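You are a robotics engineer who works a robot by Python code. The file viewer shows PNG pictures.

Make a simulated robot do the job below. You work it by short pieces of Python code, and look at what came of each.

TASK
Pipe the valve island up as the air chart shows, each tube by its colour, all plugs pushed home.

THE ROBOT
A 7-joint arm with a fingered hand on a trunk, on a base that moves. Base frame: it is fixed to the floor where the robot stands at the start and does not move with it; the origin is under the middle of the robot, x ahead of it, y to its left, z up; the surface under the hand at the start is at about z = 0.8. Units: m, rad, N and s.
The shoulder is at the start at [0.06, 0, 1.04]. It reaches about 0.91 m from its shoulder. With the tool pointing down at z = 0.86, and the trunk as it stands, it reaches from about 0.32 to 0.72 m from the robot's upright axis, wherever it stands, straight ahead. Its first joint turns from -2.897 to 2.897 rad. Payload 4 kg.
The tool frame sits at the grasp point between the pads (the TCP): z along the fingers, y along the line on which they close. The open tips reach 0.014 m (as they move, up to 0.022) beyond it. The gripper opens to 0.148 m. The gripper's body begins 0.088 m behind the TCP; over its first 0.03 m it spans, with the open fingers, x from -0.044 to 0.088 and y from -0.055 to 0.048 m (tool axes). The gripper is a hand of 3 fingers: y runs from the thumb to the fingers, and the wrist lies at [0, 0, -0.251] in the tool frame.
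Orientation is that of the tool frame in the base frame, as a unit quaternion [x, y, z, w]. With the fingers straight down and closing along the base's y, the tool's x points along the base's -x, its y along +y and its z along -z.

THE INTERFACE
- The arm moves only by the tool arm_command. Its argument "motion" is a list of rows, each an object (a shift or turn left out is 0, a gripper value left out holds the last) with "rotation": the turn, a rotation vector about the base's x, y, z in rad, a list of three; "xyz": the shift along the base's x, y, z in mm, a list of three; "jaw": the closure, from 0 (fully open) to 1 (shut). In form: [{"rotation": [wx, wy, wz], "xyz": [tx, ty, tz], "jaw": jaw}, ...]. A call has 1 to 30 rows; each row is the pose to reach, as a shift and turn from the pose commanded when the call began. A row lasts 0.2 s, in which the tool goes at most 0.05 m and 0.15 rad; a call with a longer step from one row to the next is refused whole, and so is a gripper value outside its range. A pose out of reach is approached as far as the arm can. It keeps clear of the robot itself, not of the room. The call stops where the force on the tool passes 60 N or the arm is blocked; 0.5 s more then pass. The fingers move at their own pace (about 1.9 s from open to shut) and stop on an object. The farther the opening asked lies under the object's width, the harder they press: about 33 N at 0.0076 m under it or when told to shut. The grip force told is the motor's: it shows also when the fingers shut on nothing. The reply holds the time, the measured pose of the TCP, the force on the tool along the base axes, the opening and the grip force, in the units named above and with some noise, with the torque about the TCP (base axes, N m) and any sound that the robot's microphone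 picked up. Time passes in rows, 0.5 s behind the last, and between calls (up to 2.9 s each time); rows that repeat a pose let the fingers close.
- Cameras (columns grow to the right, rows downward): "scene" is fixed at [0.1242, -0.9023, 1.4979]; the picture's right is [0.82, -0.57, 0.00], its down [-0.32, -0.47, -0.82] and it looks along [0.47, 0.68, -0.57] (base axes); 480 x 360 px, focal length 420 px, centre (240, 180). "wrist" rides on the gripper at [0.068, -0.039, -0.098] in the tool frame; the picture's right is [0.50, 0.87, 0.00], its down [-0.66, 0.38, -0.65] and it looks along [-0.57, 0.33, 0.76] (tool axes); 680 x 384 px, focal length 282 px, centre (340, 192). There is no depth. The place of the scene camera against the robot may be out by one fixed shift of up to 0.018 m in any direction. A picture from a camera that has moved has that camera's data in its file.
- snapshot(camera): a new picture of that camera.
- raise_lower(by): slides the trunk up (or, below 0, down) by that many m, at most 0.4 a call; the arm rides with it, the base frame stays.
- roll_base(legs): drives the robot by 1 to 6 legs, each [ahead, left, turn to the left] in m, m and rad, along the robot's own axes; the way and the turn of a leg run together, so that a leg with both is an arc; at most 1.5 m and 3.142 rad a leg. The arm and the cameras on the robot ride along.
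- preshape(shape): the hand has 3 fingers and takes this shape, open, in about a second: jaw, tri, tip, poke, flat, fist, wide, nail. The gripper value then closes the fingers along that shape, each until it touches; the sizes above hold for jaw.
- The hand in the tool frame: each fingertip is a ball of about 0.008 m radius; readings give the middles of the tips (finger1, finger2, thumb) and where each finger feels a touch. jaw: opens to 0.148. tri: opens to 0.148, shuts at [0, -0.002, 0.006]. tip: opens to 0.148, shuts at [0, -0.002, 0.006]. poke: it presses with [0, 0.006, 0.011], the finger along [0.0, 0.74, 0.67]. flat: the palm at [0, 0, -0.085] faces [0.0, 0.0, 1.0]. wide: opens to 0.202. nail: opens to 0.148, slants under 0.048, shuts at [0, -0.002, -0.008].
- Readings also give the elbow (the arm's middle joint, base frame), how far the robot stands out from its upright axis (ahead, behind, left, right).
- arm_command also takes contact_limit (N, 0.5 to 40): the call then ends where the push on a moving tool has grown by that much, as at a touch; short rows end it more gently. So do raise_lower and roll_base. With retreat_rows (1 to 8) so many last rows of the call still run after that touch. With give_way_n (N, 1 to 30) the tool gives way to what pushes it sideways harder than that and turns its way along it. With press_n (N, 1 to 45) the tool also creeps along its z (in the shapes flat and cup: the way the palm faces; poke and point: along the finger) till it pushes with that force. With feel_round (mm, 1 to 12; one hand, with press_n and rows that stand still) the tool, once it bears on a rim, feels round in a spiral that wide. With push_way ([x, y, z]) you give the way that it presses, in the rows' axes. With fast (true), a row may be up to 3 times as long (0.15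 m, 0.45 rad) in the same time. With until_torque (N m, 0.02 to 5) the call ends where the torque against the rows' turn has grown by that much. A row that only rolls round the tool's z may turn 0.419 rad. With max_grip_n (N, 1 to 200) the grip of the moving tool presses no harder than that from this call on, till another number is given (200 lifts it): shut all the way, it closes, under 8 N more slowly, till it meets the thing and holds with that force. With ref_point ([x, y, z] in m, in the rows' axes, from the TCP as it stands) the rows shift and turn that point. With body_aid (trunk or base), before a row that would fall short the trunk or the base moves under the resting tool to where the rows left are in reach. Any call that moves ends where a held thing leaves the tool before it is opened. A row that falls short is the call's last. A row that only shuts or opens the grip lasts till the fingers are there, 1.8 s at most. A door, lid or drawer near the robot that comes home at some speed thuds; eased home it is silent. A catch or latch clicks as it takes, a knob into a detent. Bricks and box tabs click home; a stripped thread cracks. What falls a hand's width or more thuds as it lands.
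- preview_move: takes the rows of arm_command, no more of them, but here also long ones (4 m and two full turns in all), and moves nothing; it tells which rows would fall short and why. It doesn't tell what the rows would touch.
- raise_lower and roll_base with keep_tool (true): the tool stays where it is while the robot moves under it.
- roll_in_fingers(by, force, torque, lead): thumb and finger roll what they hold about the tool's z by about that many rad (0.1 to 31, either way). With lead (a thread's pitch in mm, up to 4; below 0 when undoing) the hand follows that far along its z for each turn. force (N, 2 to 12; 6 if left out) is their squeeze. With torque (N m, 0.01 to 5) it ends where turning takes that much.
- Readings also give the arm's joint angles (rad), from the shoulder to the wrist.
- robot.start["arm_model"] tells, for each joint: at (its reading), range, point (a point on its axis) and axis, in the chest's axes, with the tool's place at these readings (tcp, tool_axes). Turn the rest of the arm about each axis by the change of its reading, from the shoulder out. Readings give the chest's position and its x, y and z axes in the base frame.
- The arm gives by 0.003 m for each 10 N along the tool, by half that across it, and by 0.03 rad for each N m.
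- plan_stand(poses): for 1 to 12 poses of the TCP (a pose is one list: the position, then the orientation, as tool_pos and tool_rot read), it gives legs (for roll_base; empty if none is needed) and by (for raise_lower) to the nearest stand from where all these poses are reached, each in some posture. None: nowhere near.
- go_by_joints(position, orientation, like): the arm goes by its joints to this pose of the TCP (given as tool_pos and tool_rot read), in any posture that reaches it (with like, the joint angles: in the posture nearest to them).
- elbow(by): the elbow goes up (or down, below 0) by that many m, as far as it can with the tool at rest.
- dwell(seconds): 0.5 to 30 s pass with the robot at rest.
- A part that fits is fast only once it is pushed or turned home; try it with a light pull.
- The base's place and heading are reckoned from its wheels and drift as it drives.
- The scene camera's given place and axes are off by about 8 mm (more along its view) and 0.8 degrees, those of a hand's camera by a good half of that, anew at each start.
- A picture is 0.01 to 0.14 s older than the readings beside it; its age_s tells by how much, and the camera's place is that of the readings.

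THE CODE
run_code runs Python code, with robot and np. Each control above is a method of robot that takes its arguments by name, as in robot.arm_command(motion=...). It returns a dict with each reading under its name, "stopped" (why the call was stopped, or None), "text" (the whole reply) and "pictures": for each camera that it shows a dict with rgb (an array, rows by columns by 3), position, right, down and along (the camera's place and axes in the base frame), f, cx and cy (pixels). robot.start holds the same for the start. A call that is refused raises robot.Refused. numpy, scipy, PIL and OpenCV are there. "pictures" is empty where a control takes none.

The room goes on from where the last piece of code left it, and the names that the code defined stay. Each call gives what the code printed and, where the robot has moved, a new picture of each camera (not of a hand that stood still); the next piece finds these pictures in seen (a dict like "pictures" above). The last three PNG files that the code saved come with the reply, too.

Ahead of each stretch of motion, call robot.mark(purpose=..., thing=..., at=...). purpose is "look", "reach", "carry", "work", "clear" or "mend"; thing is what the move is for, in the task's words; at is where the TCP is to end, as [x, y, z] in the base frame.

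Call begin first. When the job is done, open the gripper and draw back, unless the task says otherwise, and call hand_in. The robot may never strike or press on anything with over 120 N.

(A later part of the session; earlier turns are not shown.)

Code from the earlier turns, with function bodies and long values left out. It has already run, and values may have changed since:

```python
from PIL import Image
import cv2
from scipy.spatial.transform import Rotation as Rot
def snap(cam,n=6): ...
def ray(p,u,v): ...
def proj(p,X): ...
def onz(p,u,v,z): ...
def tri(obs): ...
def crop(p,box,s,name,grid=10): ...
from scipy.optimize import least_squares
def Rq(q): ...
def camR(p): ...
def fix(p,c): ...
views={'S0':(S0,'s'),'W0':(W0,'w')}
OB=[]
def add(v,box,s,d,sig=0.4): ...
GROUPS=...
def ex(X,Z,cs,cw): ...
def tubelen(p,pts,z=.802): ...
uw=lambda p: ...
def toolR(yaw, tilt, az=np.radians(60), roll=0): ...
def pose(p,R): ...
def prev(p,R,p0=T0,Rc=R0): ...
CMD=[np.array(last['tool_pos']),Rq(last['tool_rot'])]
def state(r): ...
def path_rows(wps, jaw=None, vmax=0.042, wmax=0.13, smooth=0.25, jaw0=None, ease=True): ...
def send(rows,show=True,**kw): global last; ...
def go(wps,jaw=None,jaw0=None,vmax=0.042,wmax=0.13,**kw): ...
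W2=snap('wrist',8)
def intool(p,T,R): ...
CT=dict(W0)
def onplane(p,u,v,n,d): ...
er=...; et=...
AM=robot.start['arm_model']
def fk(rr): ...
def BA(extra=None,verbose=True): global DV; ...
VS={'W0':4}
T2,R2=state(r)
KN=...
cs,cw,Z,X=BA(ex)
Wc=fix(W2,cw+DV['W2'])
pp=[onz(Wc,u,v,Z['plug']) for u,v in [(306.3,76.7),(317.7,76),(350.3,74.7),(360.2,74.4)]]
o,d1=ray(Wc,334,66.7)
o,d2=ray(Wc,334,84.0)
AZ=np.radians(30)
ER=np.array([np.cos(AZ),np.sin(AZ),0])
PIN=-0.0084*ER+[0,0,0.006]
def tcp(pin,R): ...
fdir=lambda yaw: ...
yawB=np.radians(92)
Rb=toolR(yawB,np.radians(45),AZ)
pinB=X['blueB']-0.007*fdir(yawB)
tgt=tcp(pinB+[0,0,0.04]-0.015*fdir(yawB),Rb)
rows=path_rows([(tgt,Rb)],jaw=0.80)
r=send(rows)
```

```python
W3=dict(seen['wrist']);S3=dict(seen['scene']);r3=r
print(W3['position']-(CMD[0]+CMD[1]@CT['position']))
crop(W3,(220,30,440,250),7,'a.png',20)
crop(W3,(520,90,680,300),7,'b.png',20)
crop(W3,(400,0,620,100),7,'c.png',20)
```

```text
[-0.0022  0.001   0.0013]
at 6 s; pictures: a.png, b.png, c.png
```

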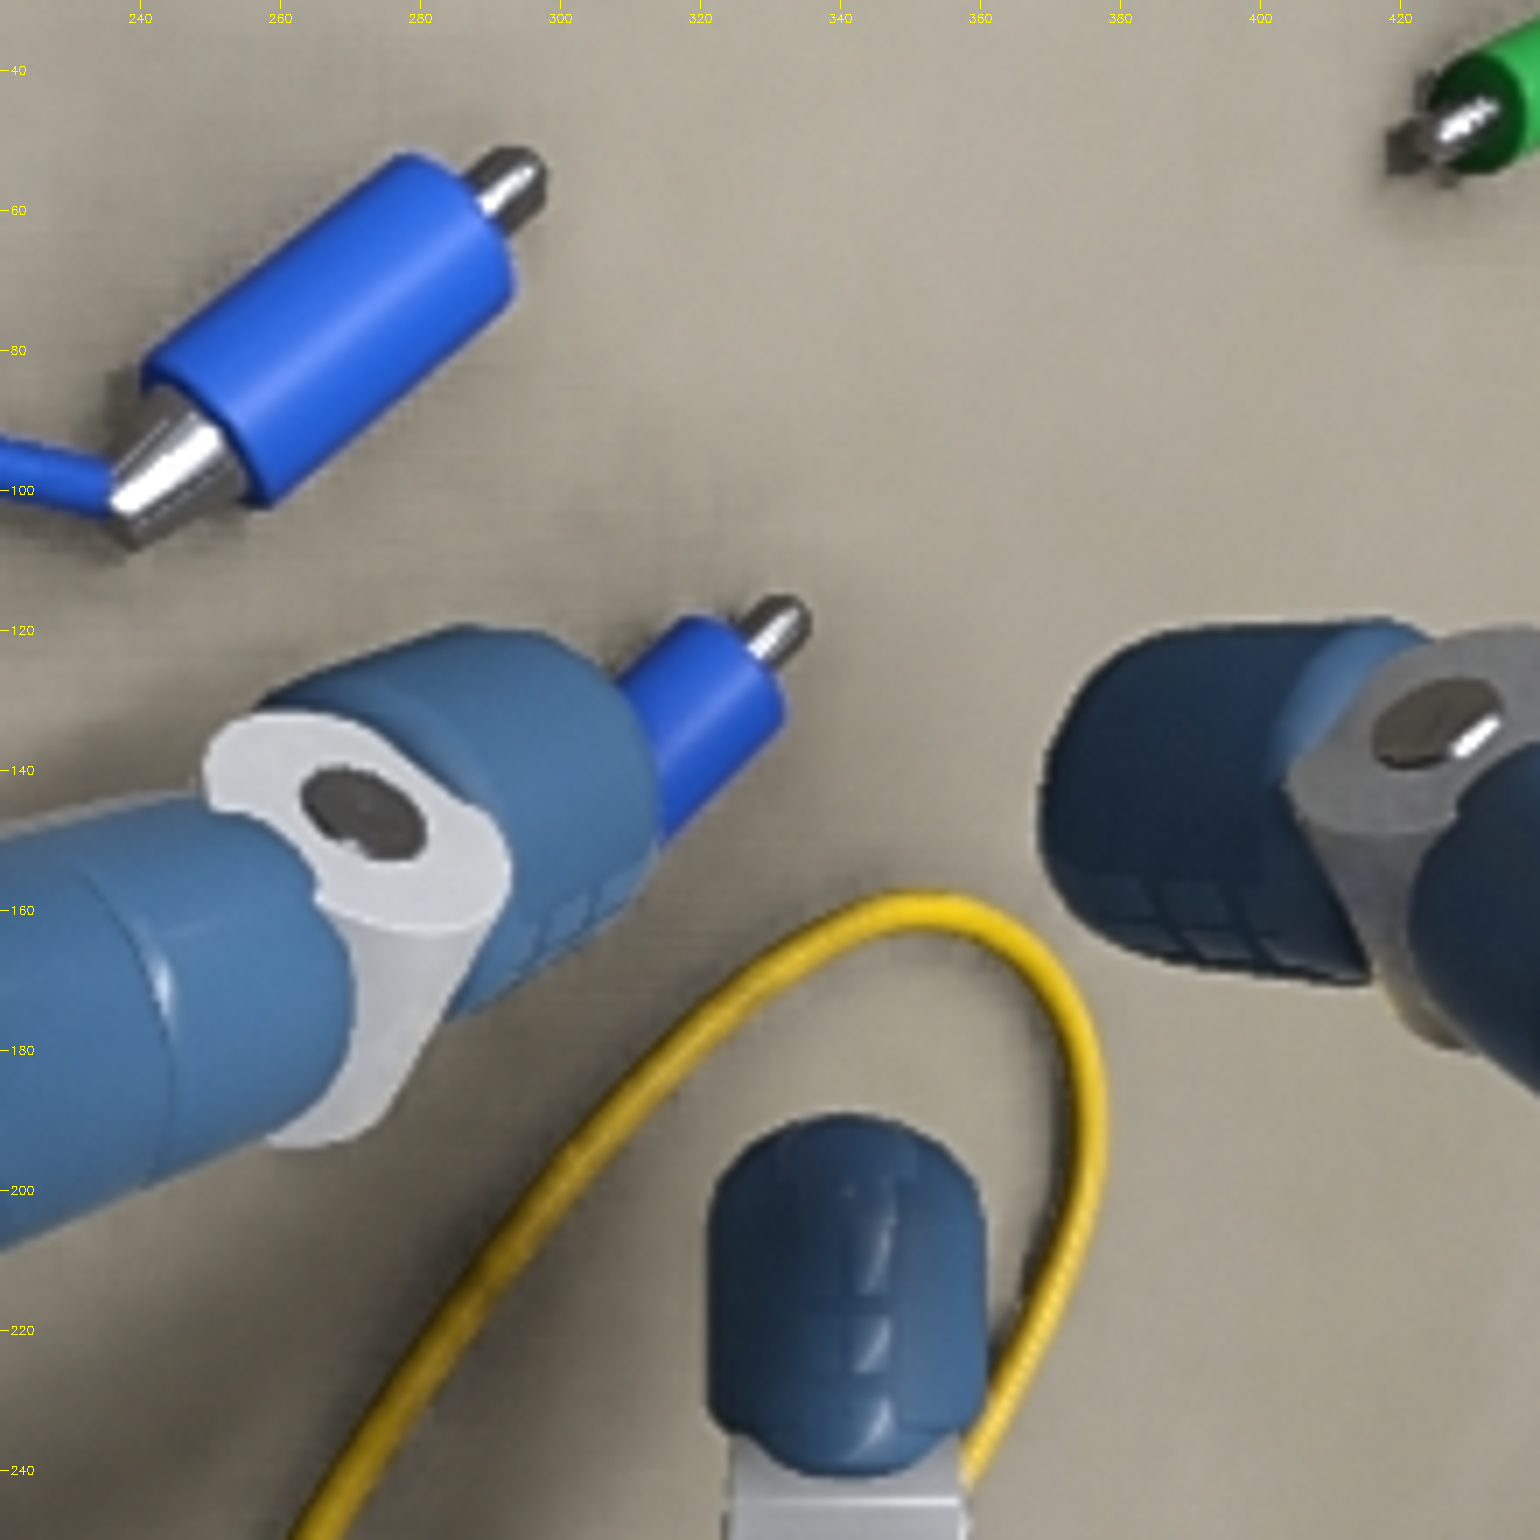

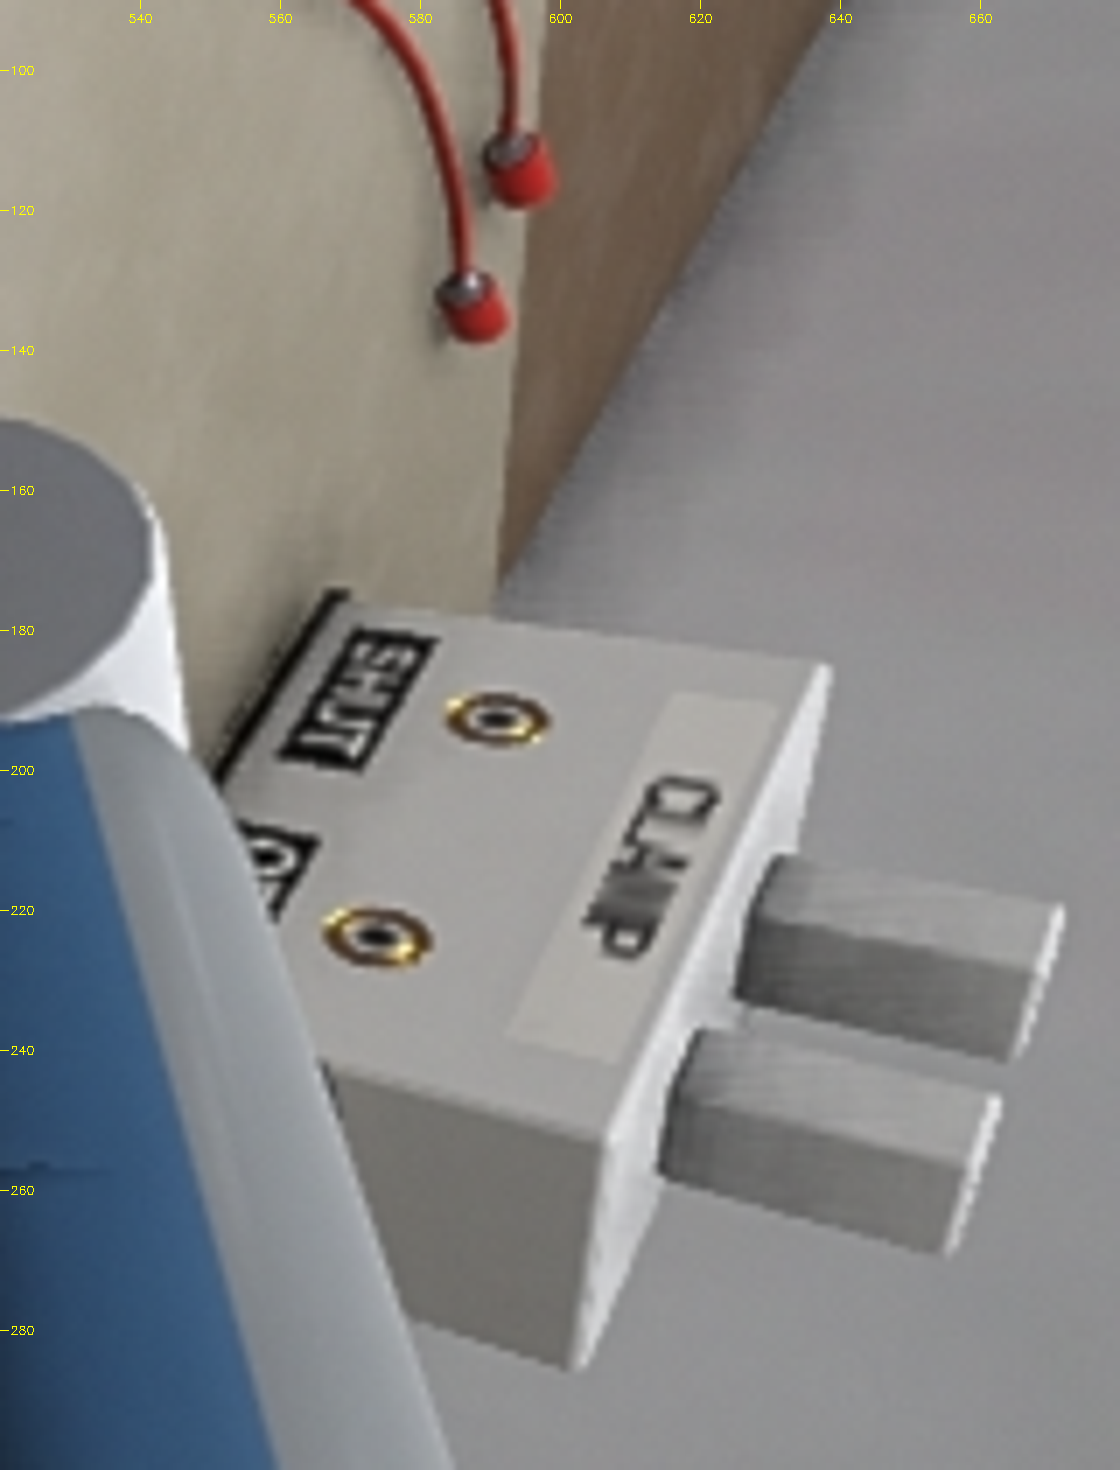

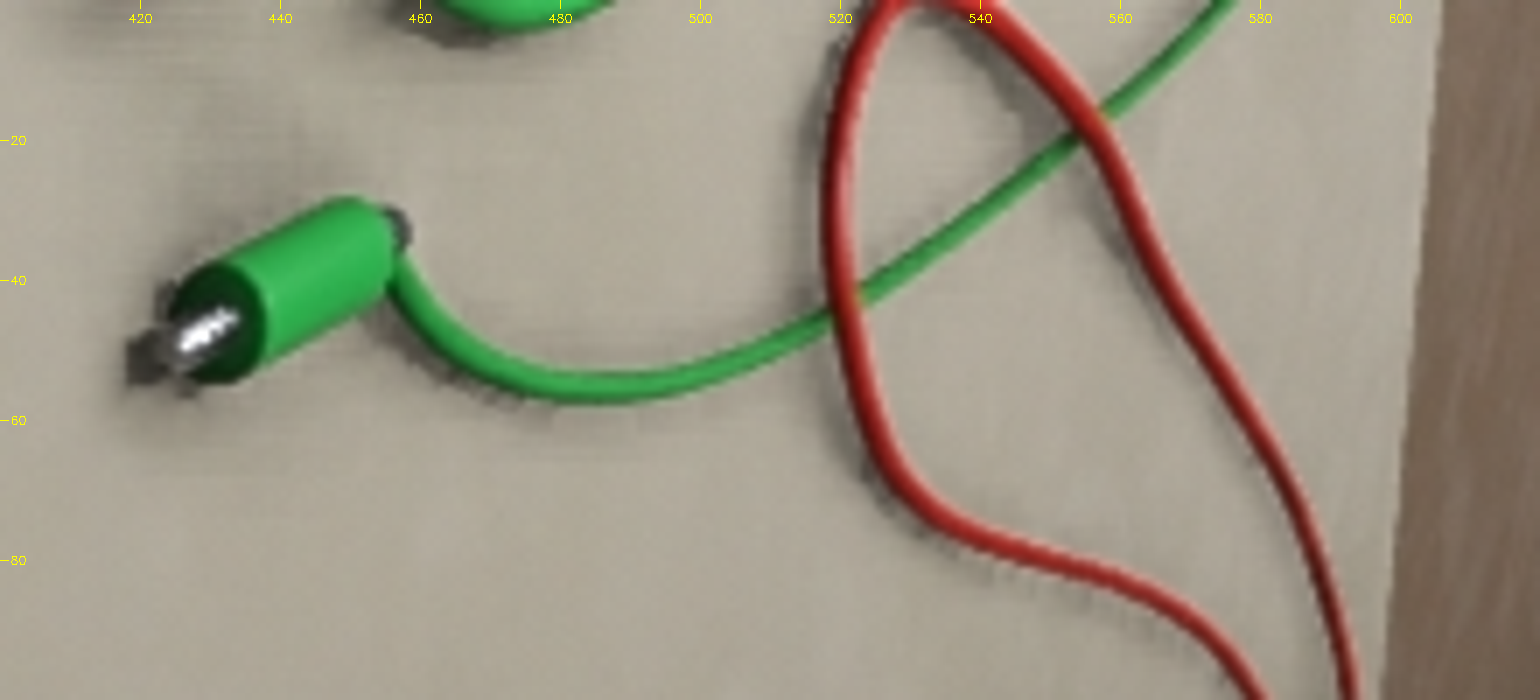

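```python
views['W3']=(W3,'w')
add('W3',(220,30),7,{'blueA':(330,330),'nA':(516,178),'nB':(781,622)},0.4)
add('W3',(520,90),7,{'cL':(497,719),'cR':(377,937),'ctl':(826,663),'ctr':(608,1139),'ctb':(579,1372),'redA':(519,169),'redB':(473,305)},0.4)
add('W3',(400,0),7,{'greenB':(287,289)},0.5)
add('W2',(0,0),1,{'nB':(357.0,74.5),'nA':(361,16)},0.4)
GROUPS['plug']+=['nA','nB']
ex0=ex
def ex(X,Z,cs,cw):
    r=ex0(X,Z,cs,cw);C=fix(CT,cw)
    for P,u in [([-0.071,0.041,0.006],340.3),([-0.0192,0.0111,0.006],341.0),([-0.045,0.026,-0.05],341.1)]:
        r.append((proj(C,np.array(P))[0]-u)/0.8)
    return r
cs,cw,Z,X=BA(ex)
for k in ('blueA','blueB','nB','v1','v6','cR','cL'): print(k,X[k])
def circ(c,n,r,k=40):
    a=np.cross(n,[0.3,0.2,0.93]);a/=np.linalg.norm(a);b=np.cross(n,a);t=np.linspace(0,2*np.pi,k)
    return c+r*(np.outer(np.cos(t),a)+np.outer(np.sin(t),b))
def ball(p,c,r):
    n=c-p['position'];return circ(c,n/np.linalg.norm(n),r)
LB,RB,LS=0.0265,0.0065,0.009
def plugcurves(p,c,d):
    return [circ(c+d*LB/2,d,RB),circ(c-d*LB/2,d,RB),ball(p,c+d*(LB/2+LS-.0025),.0025),np.array([c-d*(LB/2+.009),c+d*(LB/2+LS)])]
def overlay(p,box,s,curves,name,col=(0,255,0)):
    a=crop(p,box,s,name,20)
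    for c in curves:
        q=(proj(p,c)-box[:2])*s
        cv2.polylines(a,[np.round(q*16).astype(np.int32)],False,col,1,cv2.LINE_AA,4)
    Image.fromarray(a).save(name)
Wc=fix(W3,cw+DV['W3']);Cc=fix(CT,cw)
Tt=Wc['position']-camR(Wc)@camR(Cc).T@Cc['position'];Rt=camR(Wc)@camR(Cc).T
print('tool by camera',Tt,CMD[0],r3['tool_pos'])
overlay(Wc,(220,30,440,250),7,plugcurves(Wc,X['blueB'],fdir(np.radians(90.5)))+plugcurves(Wc,X['blueA'],fdir(np.radians(90.5)))+[ball(Wc,Tt+Rt@np.array(f),.008) for f in r3['fingertips']],'a.png')
```

```text
cost 26.1 
cs [-0.0043 -0.0002  0.0018 -0.0067  0.0192 -0.0115] [0.0037 0.0025 0.0042 0.0024 0.004  0.003 ] 
cw [-0.0018  0.0031  0.0035 -0.0049  0.0074 -0.0018] [0.0004 0.0011 0.0022 0.0026 0.0021 0.0031] 
 {'plug': np.float64(0.8059), 'port': np.float64(0.8489), 'led': np.float64(0.9291), 'vt': np.float64(0.8975), 'ct': np.float64(0.8977)} [0.0019 0.0019 0.0019 0.0019 0.0019]
W0 [-0.0011 -0.0008  0.0001  0.0004  0.0018 -0.0006]
W1 [ 0.      0.0001  0.0003 -0.0002 -0.0003 -0.0003]
W2 [-0.0001  0.0002 -0.0004 -0.0011  0.0005  0.0009]
W3 [-0.0002 -0.0002  0.0002  0.001  -0.     -0.0005]
big []
blueA [ 0.3974 -0.2348  0.8059]
blueB [ 0.4384 -0.2345  0.806 ]
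nB [ 0.4384 -0.2152  0.806 ]
v1 [ 0.806  -0.1589  0.8489]
v6 [ 0.7797 -0.3571  0.8488]
cR [0.8322 0.0388 0.8489]
cL [0.8433 0.1186 0.8489]
tool by camera [ 0.4367 -0.2541  0.8564] [ 0.4388 -0.2547  0.8554] [0.4387, -0.2546, 0.8563]
at 6 s; pictures: a.png
```

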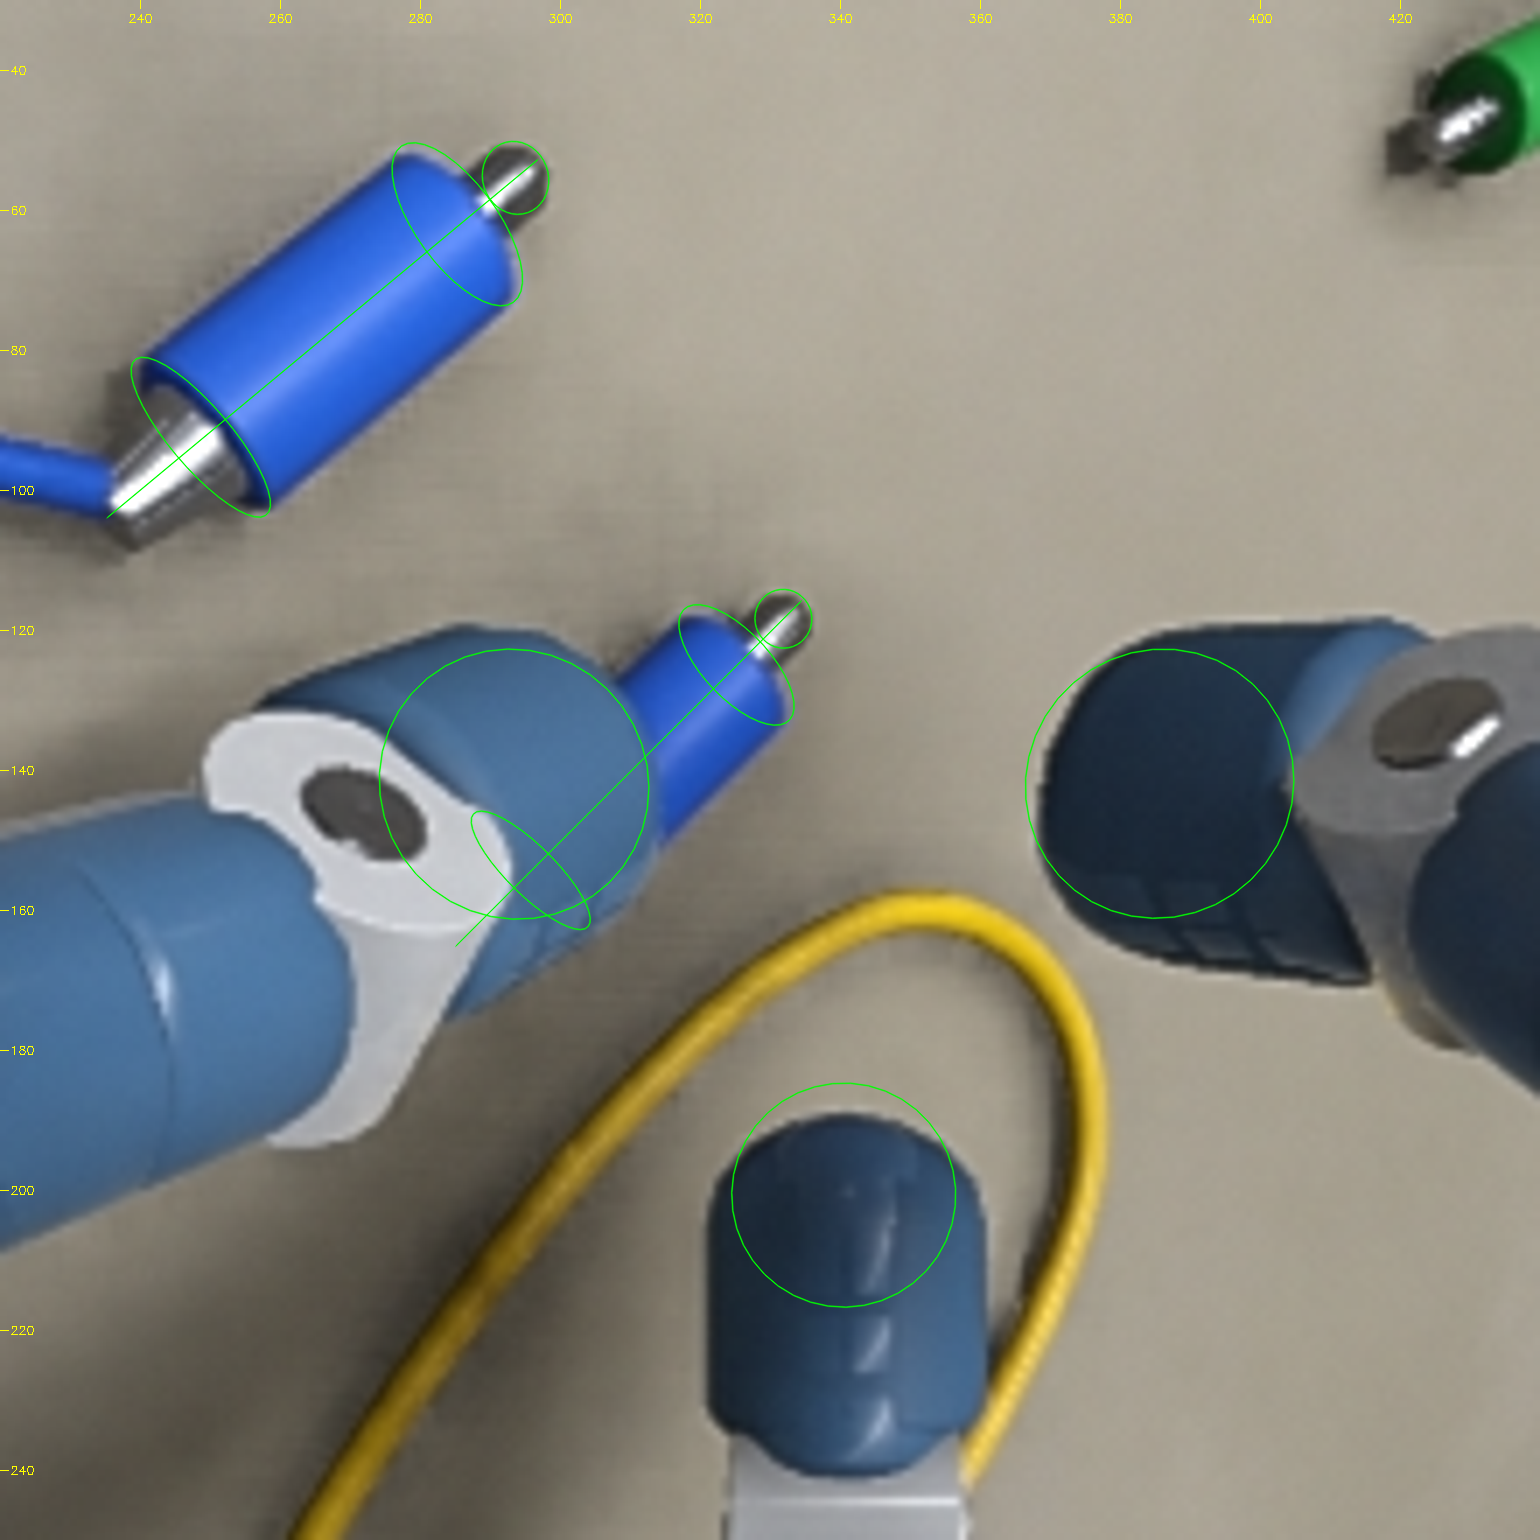

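```python
LB,RB=0.0255,0.006
PIN=-0.0081*ER+[0,0,0.006]
off=(CMD[0]-Tt)*0.7
yawB=np.radians(90.5);TH=np.radians(50);Rb=toolR(yawB,TH,AZ)
pinB=X['blueB']-0.0077*fdir(yawB)+off;pinB[2]=0.808+off[2]
tgt=tcp(pinB,Rb)
robot.mark(purpose='reach',thing='blue tube, first plug',at=list(map(float,tgt)))
r=go([(tgt+[0,0,.018],Rb),(tgt+[0,0,.007],Rb)],jaw=0.83,vmax=0.015,show=False)
print(r['ft_force'],r['stopped'])
d=tgt+[0,0,-0.002]-CMD[0]
r=send([{'xyz':list(d*1000*(i+1)/5),'jaw':0.862 if i>0 else 0.83} for i in range(5)],contact_limit=2.0)
print(np.array(r['tool_pos'])+np.array(r['fingertips'])@Rq(r['tool_rot']).T)
```

```text
[-0.1, -0.2, -0.1] None
time: 8.5
tool_pos: [0.4389, -0.2438, 0.8193]
tool_rot: [0.448, 0.788, 0.365, -0.213]
ft_force: [0.7, 0.6, 4.5]
ft_torque: [0.0, 0.0, 0.01]
width: 0.0204
gripper_force: 0.1
fingertips: [[0.0159, 0.0092, 0.0057], [-0.0153, 0.011, 0.0062], [-0.0006, -0.0174, 0.0048]]
touch: [-, [-0.0234, 0.0083, 0.0107], [-0.0051, -0.0177, 0.0139]]
joint angles: [-1.749, -1.267, -2.258, 1.246, -0.284, 1.614, -1.246]
joints allow a turn about the tool's z of: [4.363, -1.92]
trunk travel left (down, up): [-0.475, 0.115]
stopped in row 5: the force on the tool changed by as much as was asked; the commanded pose now lies on the row's line, as far along as the tool got
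err mm [0. 0. 0.] deg [0. 0. 0.]
[[ 0.4387 -0.2276  0.8297]
 [ 0.4561 -0.2438  0.8094]
 [ 0.4242 -0.2462  0.8091]]
at 9 s; pictures: scene, wrist
```

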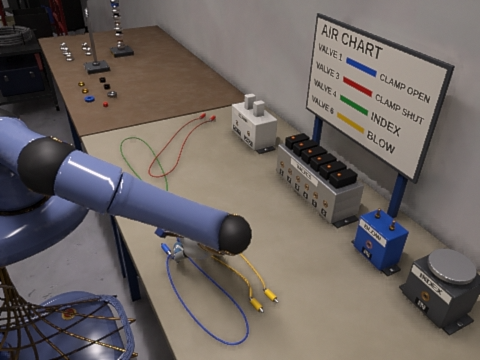

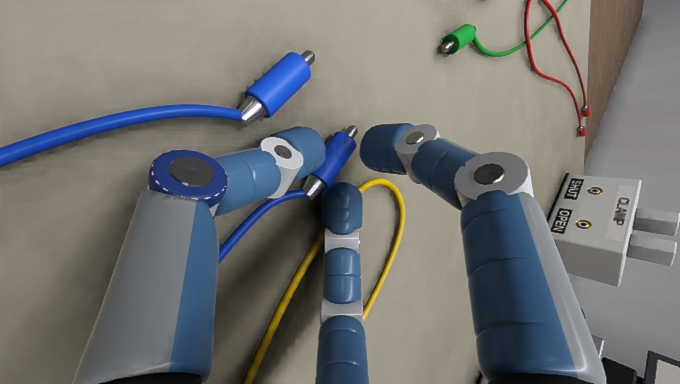

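```python
W4=dict(seen['wrist']);r4=r
Cc=fix(CT,cw)
def toolcam(p):
    q=dict(p)
    for k in ('position','right','down','along'): q[k]=Cc[k]
    return q
Wc=fix(W4,cw);Rt=camR(Wc)@camR(Cc).T;Tt=Wc['position']-Rt@Cc['position'];print(Tt,r['tool_pos'])
overlay(Wc,(230,40,440,250),7,plugcurves(Wc,X['blueB'],fdir(np.radians(90.5)))+plugcurves(Wc,X['blueA'],fdir(np.radians(90.5)))+[ball(Wc,Tt+Rt@np.array(f),.008) for f in r['fingertips']],'a.png')
print(Tt+np.array(r['fingertips'])@Rt.T-X['blueB'])
```

```text
[ 0.437  -0.2431  0.8189] [0.4389, -0.2438, 0.8193]
[[-0.0016  0.0076  0.0233]
 [ 0.0158 -0.0087  0.003 ]
 [-0.0162 -0.011   0.0027]]
at 9 s; pictures: a.png
```

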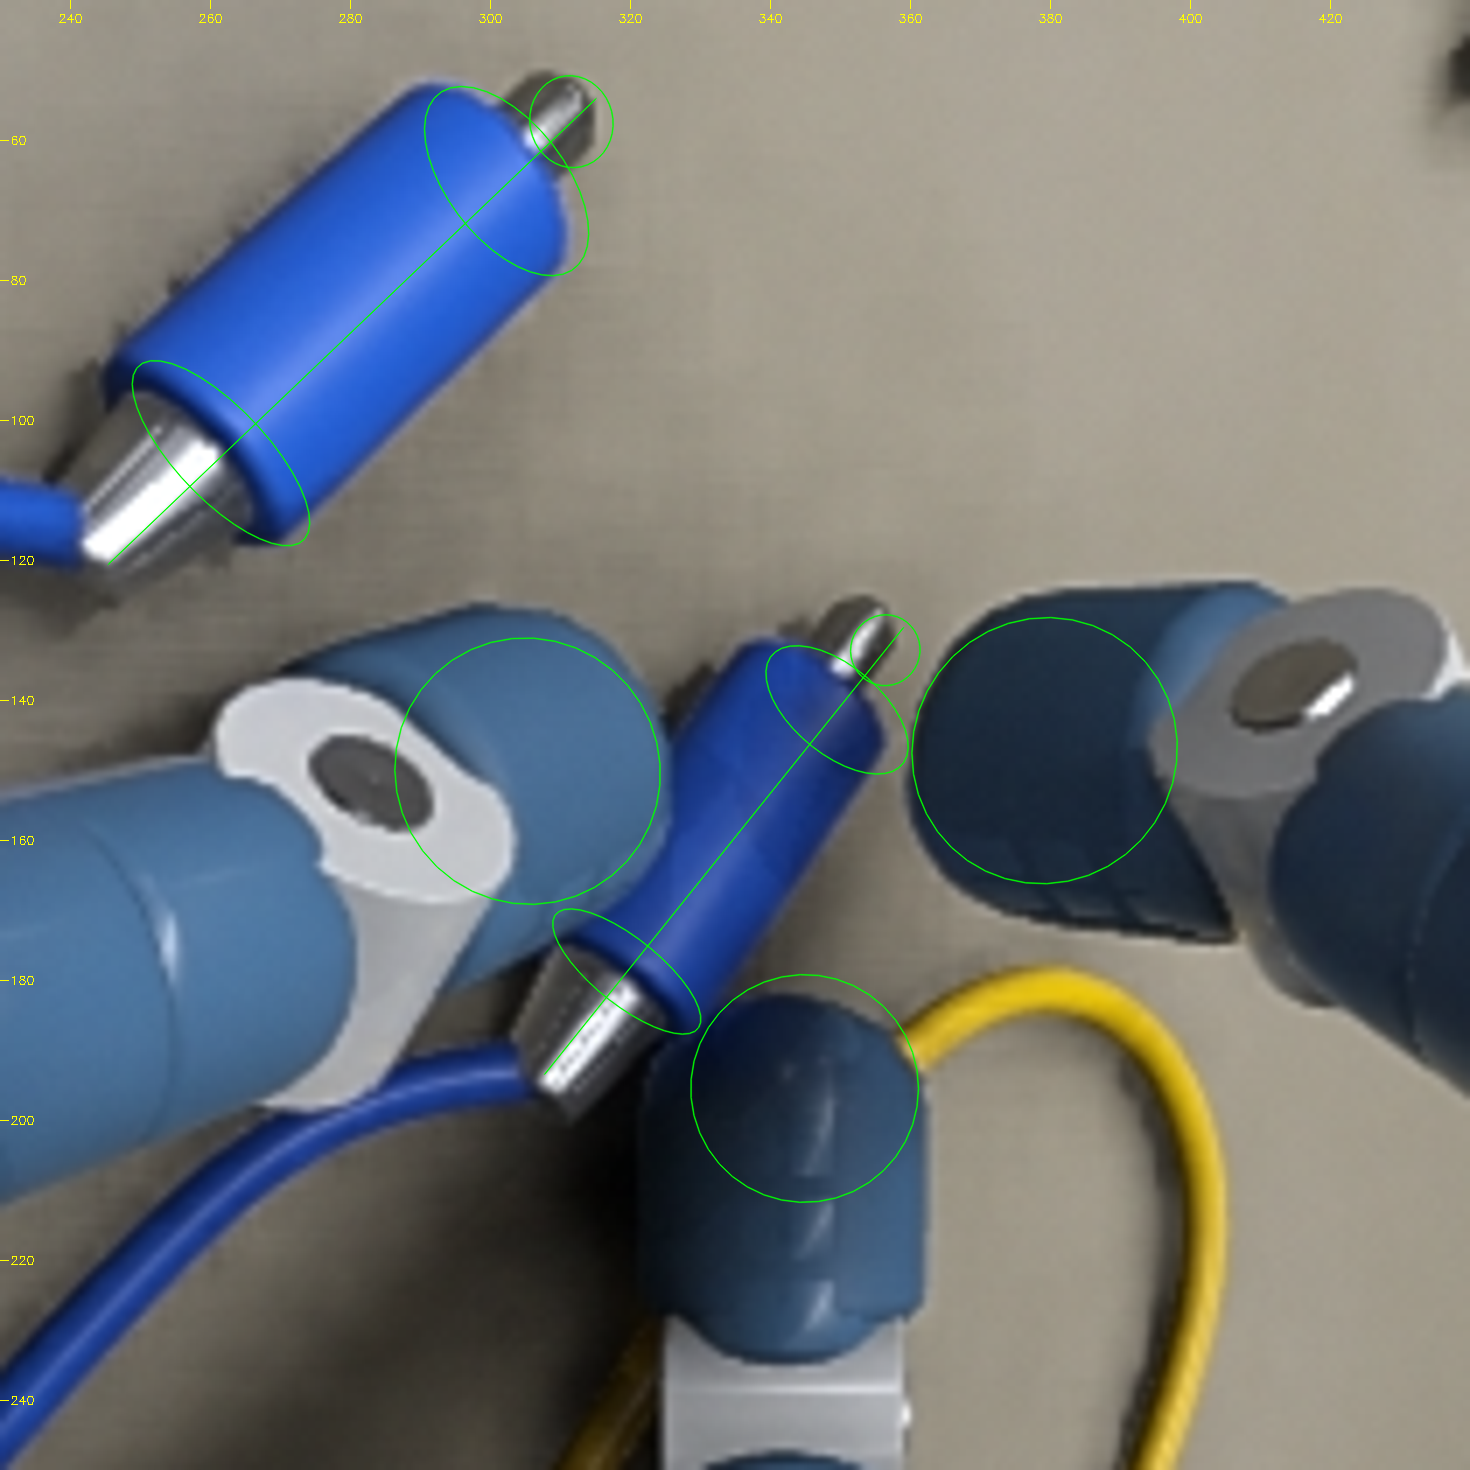

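```python
d=list(1.5*fdir(yawB))
r=send([{'xyz':d},{'xyz':d,'jaw':1.0},{'xyz':d},{'xyz':d}])
print(np.array(r['tool_pos'])+np.array(r['fingertips'])@Rq(r['tool_rot']).T)
```

```text
time: 9.8
tool_pos: [0.4403, -0.2415, 0.8195]
tool_rot: [0.449, 0.787, 0.365, -0.213]
ft_force: [0.3, 0.8, 2.5]
mean force: [-0.07, -0.56, 2.22]
ft_torque: [-0.01, 0.0, 0.03]
width: 0.0097
gripper_force: 1.6
fingertips: [[0.0054, 0.0035, 0.0065], [-0.0137, 0.0087, 0.0058], [0.0003, -0.0146, 0.0047]]
touch: [[0.0008, 0.0006, 0.011], [-0.0109, 0.0017, 0.0066], [-0.0037, -0.0123, 0.0109]]
joint angles: [-1.749, -1.267, -2.257, 1.251, -0.284, 1.609, -1.243]
joints allow a turn about the tool's z of: [4.363, -1.92]
trunk travel left (down, up): [-0.475, 0.115]
err mm [1.4 0.8 0.2] deg [ 0.02  0.07 -0.14]
[[ 0.4405 -0.2324  0.8202]
 [ 0.4547 -0.2417  0.81  ]
 [ 0.4275 -0.2426  0.8111]]
at 10 s; pictures: scene, wrist
```

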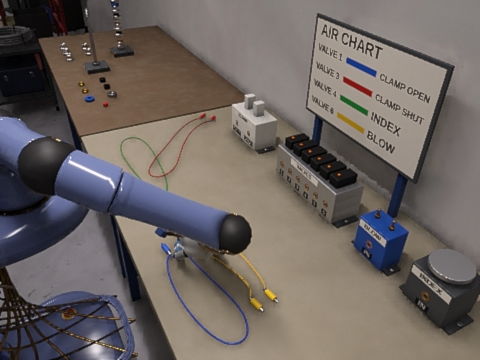

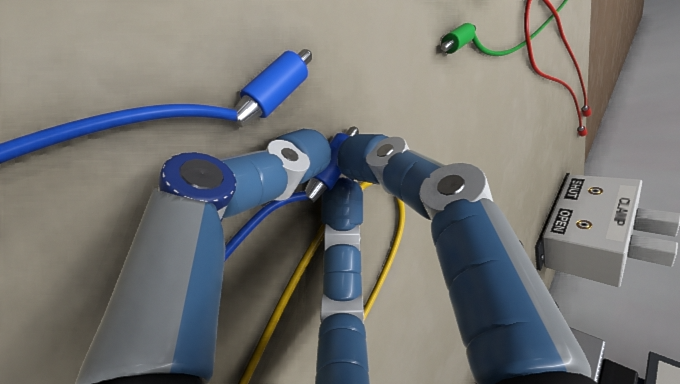

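```python
r=robot.dwell(seconds=0.5);print(r['text'])
W5=robot.snapshot(camera='wrist')['pictures']['wrist']
crop(W5,(260,100,420,240),9,'a.png',20);
```

```text
time: 10.3
tool_pos: [0.4402, -0.2414, 0.82]
tool_rot: [0.449, 0.787, 0.365, -0.213]
ft_force: [-0.8, 0.6, 2.9]
mean force: [-0.25, -0.01, 2.59]
ft_torque: [0.04, 0.0, 0.02]
width: 0.0085
gripper_force: 4.8
shape: jaw
fingertips: [[0.005, 0.0027, 0.0053], [-0.0097, 0.0074, 0.0047], [0.0005, -0.013, 0.0057]]
touch: [[0.0026, 0.0002, 0.0132], [-0.0082, 0.0022, 0.0067], [-0.0039, -0.0087, 0.0069]]
joint angles: [-1.751, -1.267, -2.257, 1.25, -0.283, 1.611, -1.243]
elbow: [0.204, -0.2592, 1.1202]
trunk travel left (down, up): [-0.475, 0.115]
robot x, y, heading: [0.1021, 0.0782, -0.137]
stands out: [0.46, 0.353, 0.318, 0.522]
chest position: [0.1028, 0.0757, 1.0404]
chest axes: [[0.9913, -0.1316, 0.0001], [0.1316, 0.9913, 0.0], [-0.0001, 0.0, 1.0]]
at 10 s; pictures: scene, wrist, a.png
```

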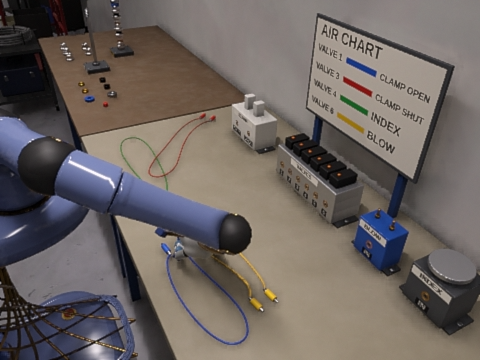

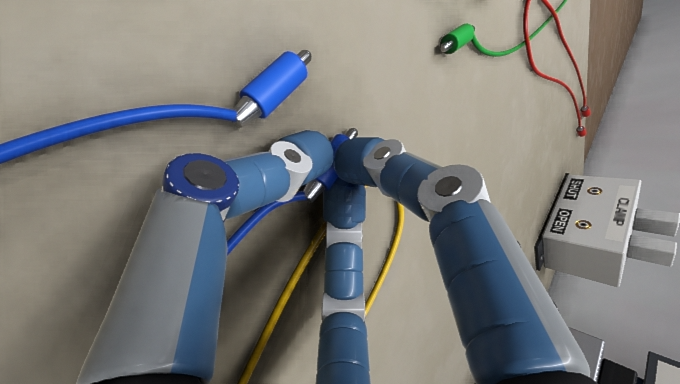

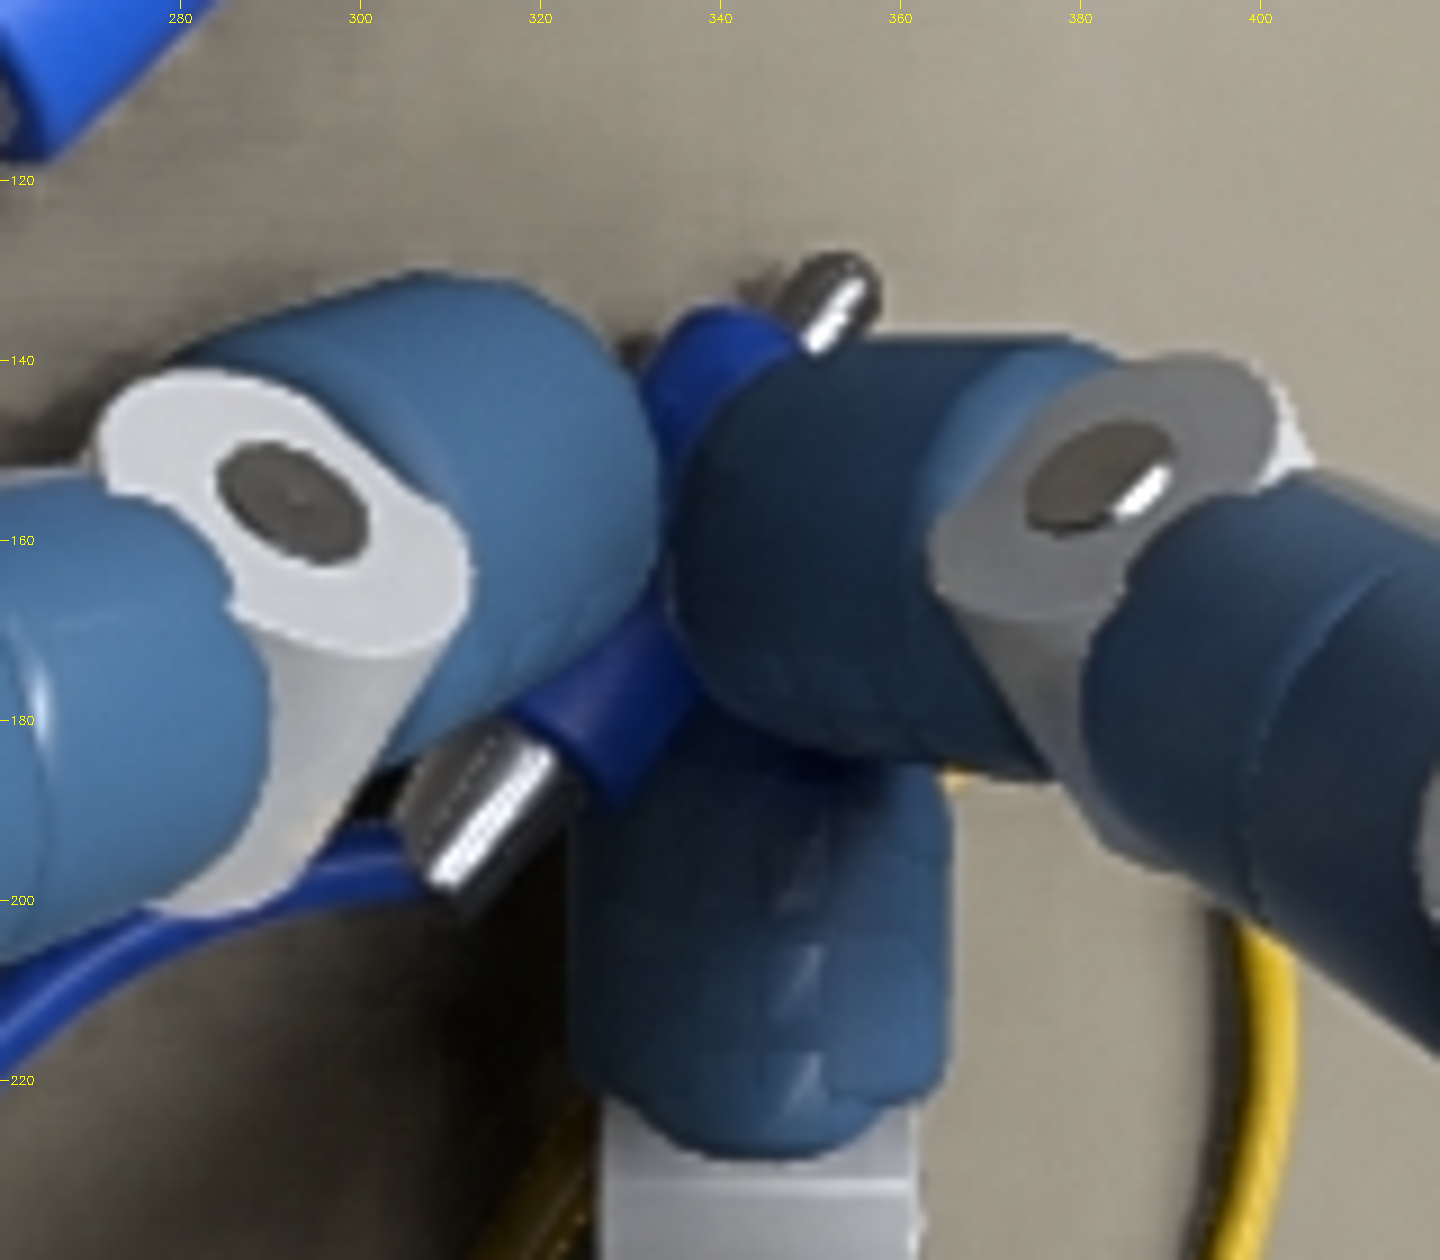

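```python
robot.mark(purpose='mend',thing='blue tube, first plug',at=list(map(float,CMD[0]+[0,0,-.002])))
d=[0,0,-2.0]
r=send([{'xyz':[0,0,0],'jaw':0.862},{'xyz':d},{'xyz':d,'jaw':0.94},{'xyz':d},{'xyz':d},{'xyz':d}])
print(np.array(r['tool_pos'])+np.array(r['fingertips'])@Rq(r['tool_rot']).T)
W5=robot.snapshot(camera='wrist')['pictures']['wrist']
crop(W5,(260,100,420,240),7,'a.png',20);
```

```text
time: 12.6
tool_pos: [0.4399, -0.2417, 0.8193]
tool_rot: [0.449, 0.787, 0.365, -0.213]
ft_force: [-0.6, -0.4, 5.1]
mean force: [-0.43, -0.33, 6.09]
ft_torque: [0.02, 0.03, 0.02]
width: 0.011
gripper_force: 4.4
fingertips: [[0.0029, 0.0013, 0.0], [-0.0045, 0.0103, 0.004], [0.0005, -0.0102, 0.0038]]
touch: [-, -, [-0.0007, -0.0047, 0.0053]]
joint angles: [-1.749, -1.269, -2.257, 1.248, -0.284, 1.611, -1.244]
joints allow a turn about the tool's z of: [4.363, -1.92]
trunk travel left (down, up): [-0.475, 0.115]
err mm [1.  0.6 2. ] deg [ 0.02  0.07 -0.14]
[[ 0.4396 -0.2397  0.8217]
 [ 0.451  -0.2377  0.8177]
 [ 0.4308 -0.2419  0.8133]]
at 13 s; pictures: scene, wrist, a.png
```

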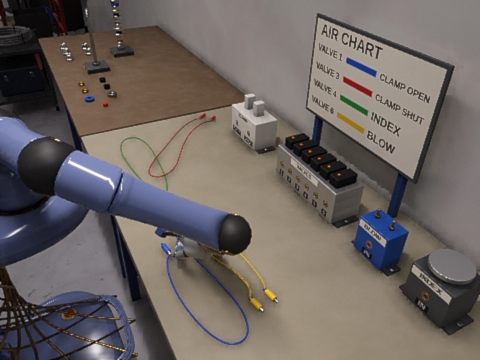

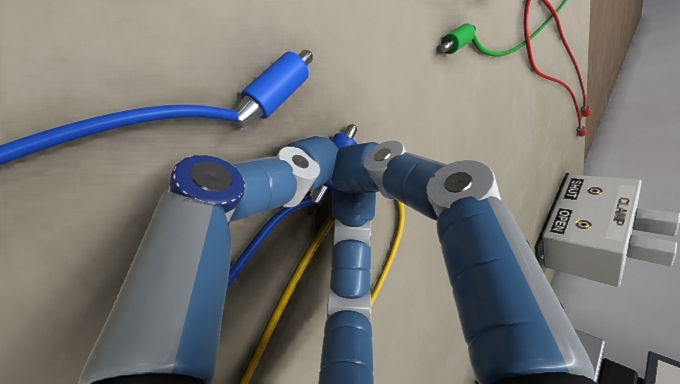

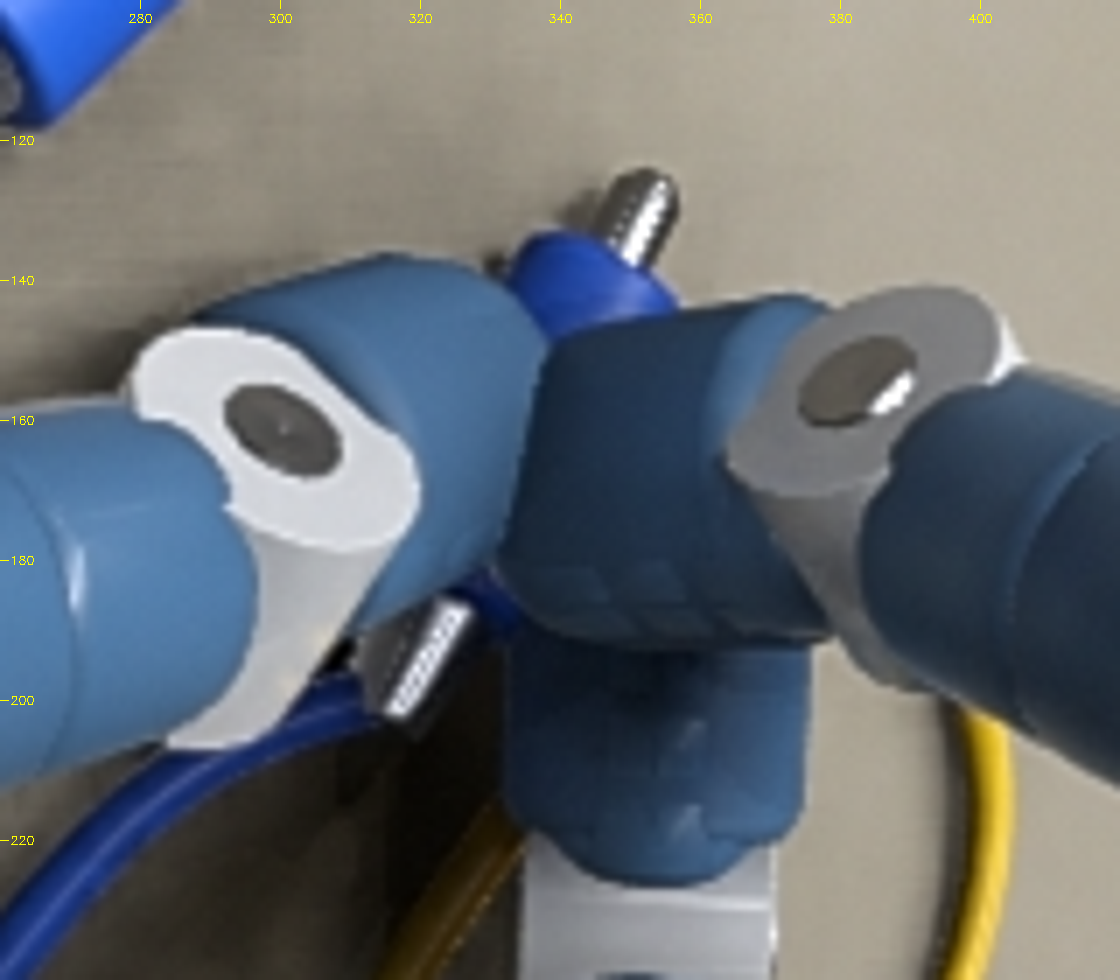

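```python
for nm,px,off_,rt in [('W3 dist',(425.2,133.3),.009,21.7),('W3 mid',(499,170),.010,21.7),('W4 dist',(414.8,137.7),.009,18.4),('W4 mid',(488,174),.010,18.4),('shut dist',(382,153.5),.009,5.7),('shut mid',(449,186),.010,5.7)]:
    P=onplane(Cc,*px,et,off_);print(nm,rt,round(P@er*1000,1),round(P[2]*1000,1))
AZ=np.radians(90);ER=np.array([0,1.,0]);PIN=np.array([0,0.0081,0.006])
TH=np.radians(4);Rb2=toolR(yawB,TH,AZ)
pinB=X['blueB']-0.0077*fdir(yawB);pinB[2]=0.8083
tgt=tcp(pinB+[0,0,.035],Rb2)
robot.mark(purpose='mend',thing='blue tube, first plug',at=list(map(float,tgt)))
pre=[{'xyz':[0,0,4],'jaw':0.80},{'xyz':[0,0,8]}]
rows=pre+[x for x in path_rows([(CMD[0]+[0,0,.035],CMD[1]),(tgt,Rb2)],jaw=0.80) if x['xyz'][2]>10]
print(len(rows),robot.preview_move(motion=rows)['text'])
r=send(rows)
```

```text
W3 dist 21.7 37.3 -13.0
W3 mid 21.7 49.0 -42.6
W4 dist 18.4 33.6 -12.8
W4 mid 18.4 46.4 -42.5
shut dist 5.7 21.4 -13.2
shut mid 5.7 37.1 -41.5
15 every row is in reach
fingertips at the last pose, as now bent (base frame): [[0.436, -0.249, 0.847], [0.444, -0.239, 0.845], [0.439, -0.259, 0.843]]
time: 16.0
tool_pos: [0.4384, -0.2499, 0.8481]
tool_rot: [-0.002, 0.999, 0.039, 0.0]
ft_force: [0.3, 0.1, -0.4]
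ft_torque: [-0.03, -0.01, 0.0]
width: 0.0307
gripper_force: 0.1
fingertips: [[0.0191, 0.0108, 0.005], [-0.0194, 0.0116, 0.0057], [0.0002, -0.0229, 0.0058]]
joint angles: [-1.557, -0.873, -1.986, 1.915, -0.86, 1.051, -1.751]
joints allow a turn about the tool's z of: [5.061, -1.396]
trunk travel left (down, up): [-0.475, 0.115]
err mm [-0.1  0.8 -0.6] deg [ 0.47 -0.01 -0.27]
at 16 s; pictures: scene, wrist
```

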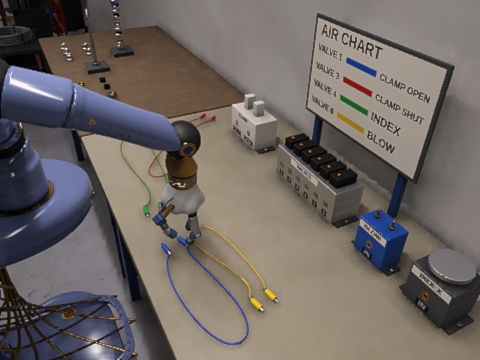

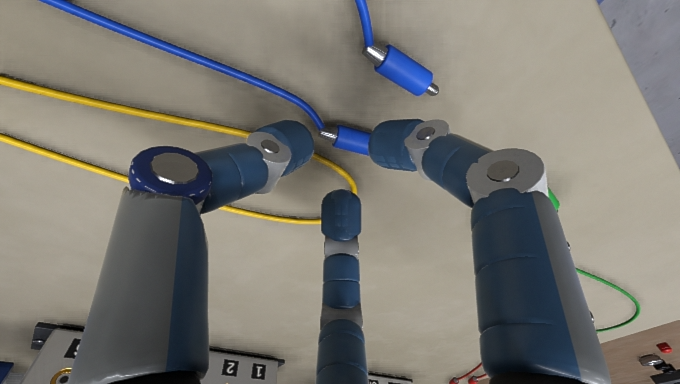

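```python
from scipy.ndimage import map_coordinates, gaussian_filter
from scipy.spatial import ConvexHull
def hsv(rgb): return cv2.cvtColor(rgb,cv2.COLOR_RGB2HSV).astype(int)
def cmask(rgb,col):
    H=hsv(rgb);h,s,v=H[...,0],H[...,1],H[...,2]
    if col=='blue': return (h>=108)&(h<=125)&(s>120)&(v>45)
    if col=='red': return ((h<=8)|(h>=172))&(s>130)&(v>50)
    if col=='green': return (h>=50)&(h<=80)&(s>110)&(v>35)
    if col=='yellow': return (h>=18)&(h<=32)&(s>140)&(v>70)
def fmask(rgb):
    H=hsv(rgb);return (H[...,0]>=98)&(H[...,0]<=108)&(H[...,1]>70)
def dvec(yaw,pit): return np.array([np.cos(yaw)*np.cos(pit),np.sin(yaw)*np.cos(pit),np.sin(pit)])
def sil(p,c,d):
    P=np.vstack([circ(c+d*(LB/2-.0006),d,RB),circ(c-d*(LB/2-.0006),d,RB),circ(c+d*LB/2,d,RB-.0006),circ(c-d*LB/2,d,RB-.0006)])
    q=proj(p,P);return q[ConvexHull(q).vertices]
def sdist(poly,pts):
    a=poly;b=np.roll(poly,-1,0);e=b-a;L=np.linalg.norm(e,axis=1);ok=L>1e-6;n=np.stack([e[:,1],-e[:,0]],1)[ok]/L[ok,None]
    return ((pts[:,None,:]-a[ok][None])*n[None]).sum(-1).max(1)
def edges(p,col,c,d,band=4,occ=None):
    rgb=p['rgb'];big=cv2.resize(rgb,None,fx=4,fy=4,interpolation=cv2.INTER_CUBIC)
    m=cmask(big,col).astype(np.uint8);H=hsv(big)
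    m=cv2.morphologyEx(m,cv2.MORPH_OPEN,np.ones((3,3),np.uint8))
    cn=np.vstack([x[:,0] for x in cv2.findContours(m,cv2.RETR_EXTERNAL,cv2.CHAIN_APPROX_NONE)[0]])
    fm=cv2.dilate(cv2.morphologyEx((fmask(big)&(m==0)).astype(np.uint8),cv2.MORPH_OPEN,np.ones((7,7),np.uint8)),np.ones((17,17),np.uint8))
    pts=(cn[fm[cn[:,1],cn[:,0]]==0]+.5)/4
    return pts[np.abs(sdist(sil(p,c,d),pts))<band][::2]
def fitplug(p,col,c0,yaw0,z=None,bands=(8,4,2),name='a.png',s=8,extra=[]):
    z=Z['plug'] if z is None else z
    x=np.array([c0[0],c0[1],yaw0])
    for b in bands:
        pts=edges(p,col,np.r_[x[:2],z],dvec(x[2],0),b)
        x=least_squares(lambda x:sdist(sil(p,np.r_[x[:2],z],dvec(x[2],0)),pts),x,x_scale=[1e-3,1e-3,.05],loss='cauchy',f_scale=b/5).x
    c=np.r_[x[:2],z];d=dvec(x[2],0);u=proj(p,c).astype(int)
    box=(max(0,u[0]-60),max(0,u[1]-50),min(p['rgb'].shape[1],u[0]+60),min(p['rgb'].shape[0],u[1]+50))
    overlay(p,box,s,plugcurves(p,c,d)+extra,name)
    a=np.array(Image.open(name))
    for q in pts: cv2.circle(a,tuple(((q-box[:2])*s).astype(int)),1,(255,0,255),-1)
    Image.fromarray(a).save(name)
    print('plug',c,'yaw',round(np.degrees(x[2]),1),'n',len(pts),'rms',np.round(np.std(sdist(sil(p,c,d),pts)),2))
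    return c,x[2]
def view(p=None):
    p=robot.snapshot(camera='wrist')['pictures']['wrist'] if p is None else p
    Wc=fix(p,cw);Rt=camR(Wc)@camR(Cc).T;return Wc,Wc['position']-Rt@Cc['position'],Rt
Wc,Tt,Rt=view();print(Tt-CMD[0],np.degrees(Rot.from_matrix(Rt@CMD[1].T).as_rotvec()))
cB,yB=fitplug(Wc,'blue',X['blueB'],yawB)
cA,yA=fitplug(Wc,'blue',X['blueA'],yawB,name='b.png')
```

```text
[-0.001   0.0031 -0.0013] [ 0.4956 -0.0542 -0.2523]
plug [ 0.4412 -0.2299  0.8059] yaw 101.2 n 173 rms 0.64
plug [ 0.3977 -0.2324  0.8059] yaw 89.8 n 252 rms 0.52
at 16 s; pictures: a.png, b.png
```

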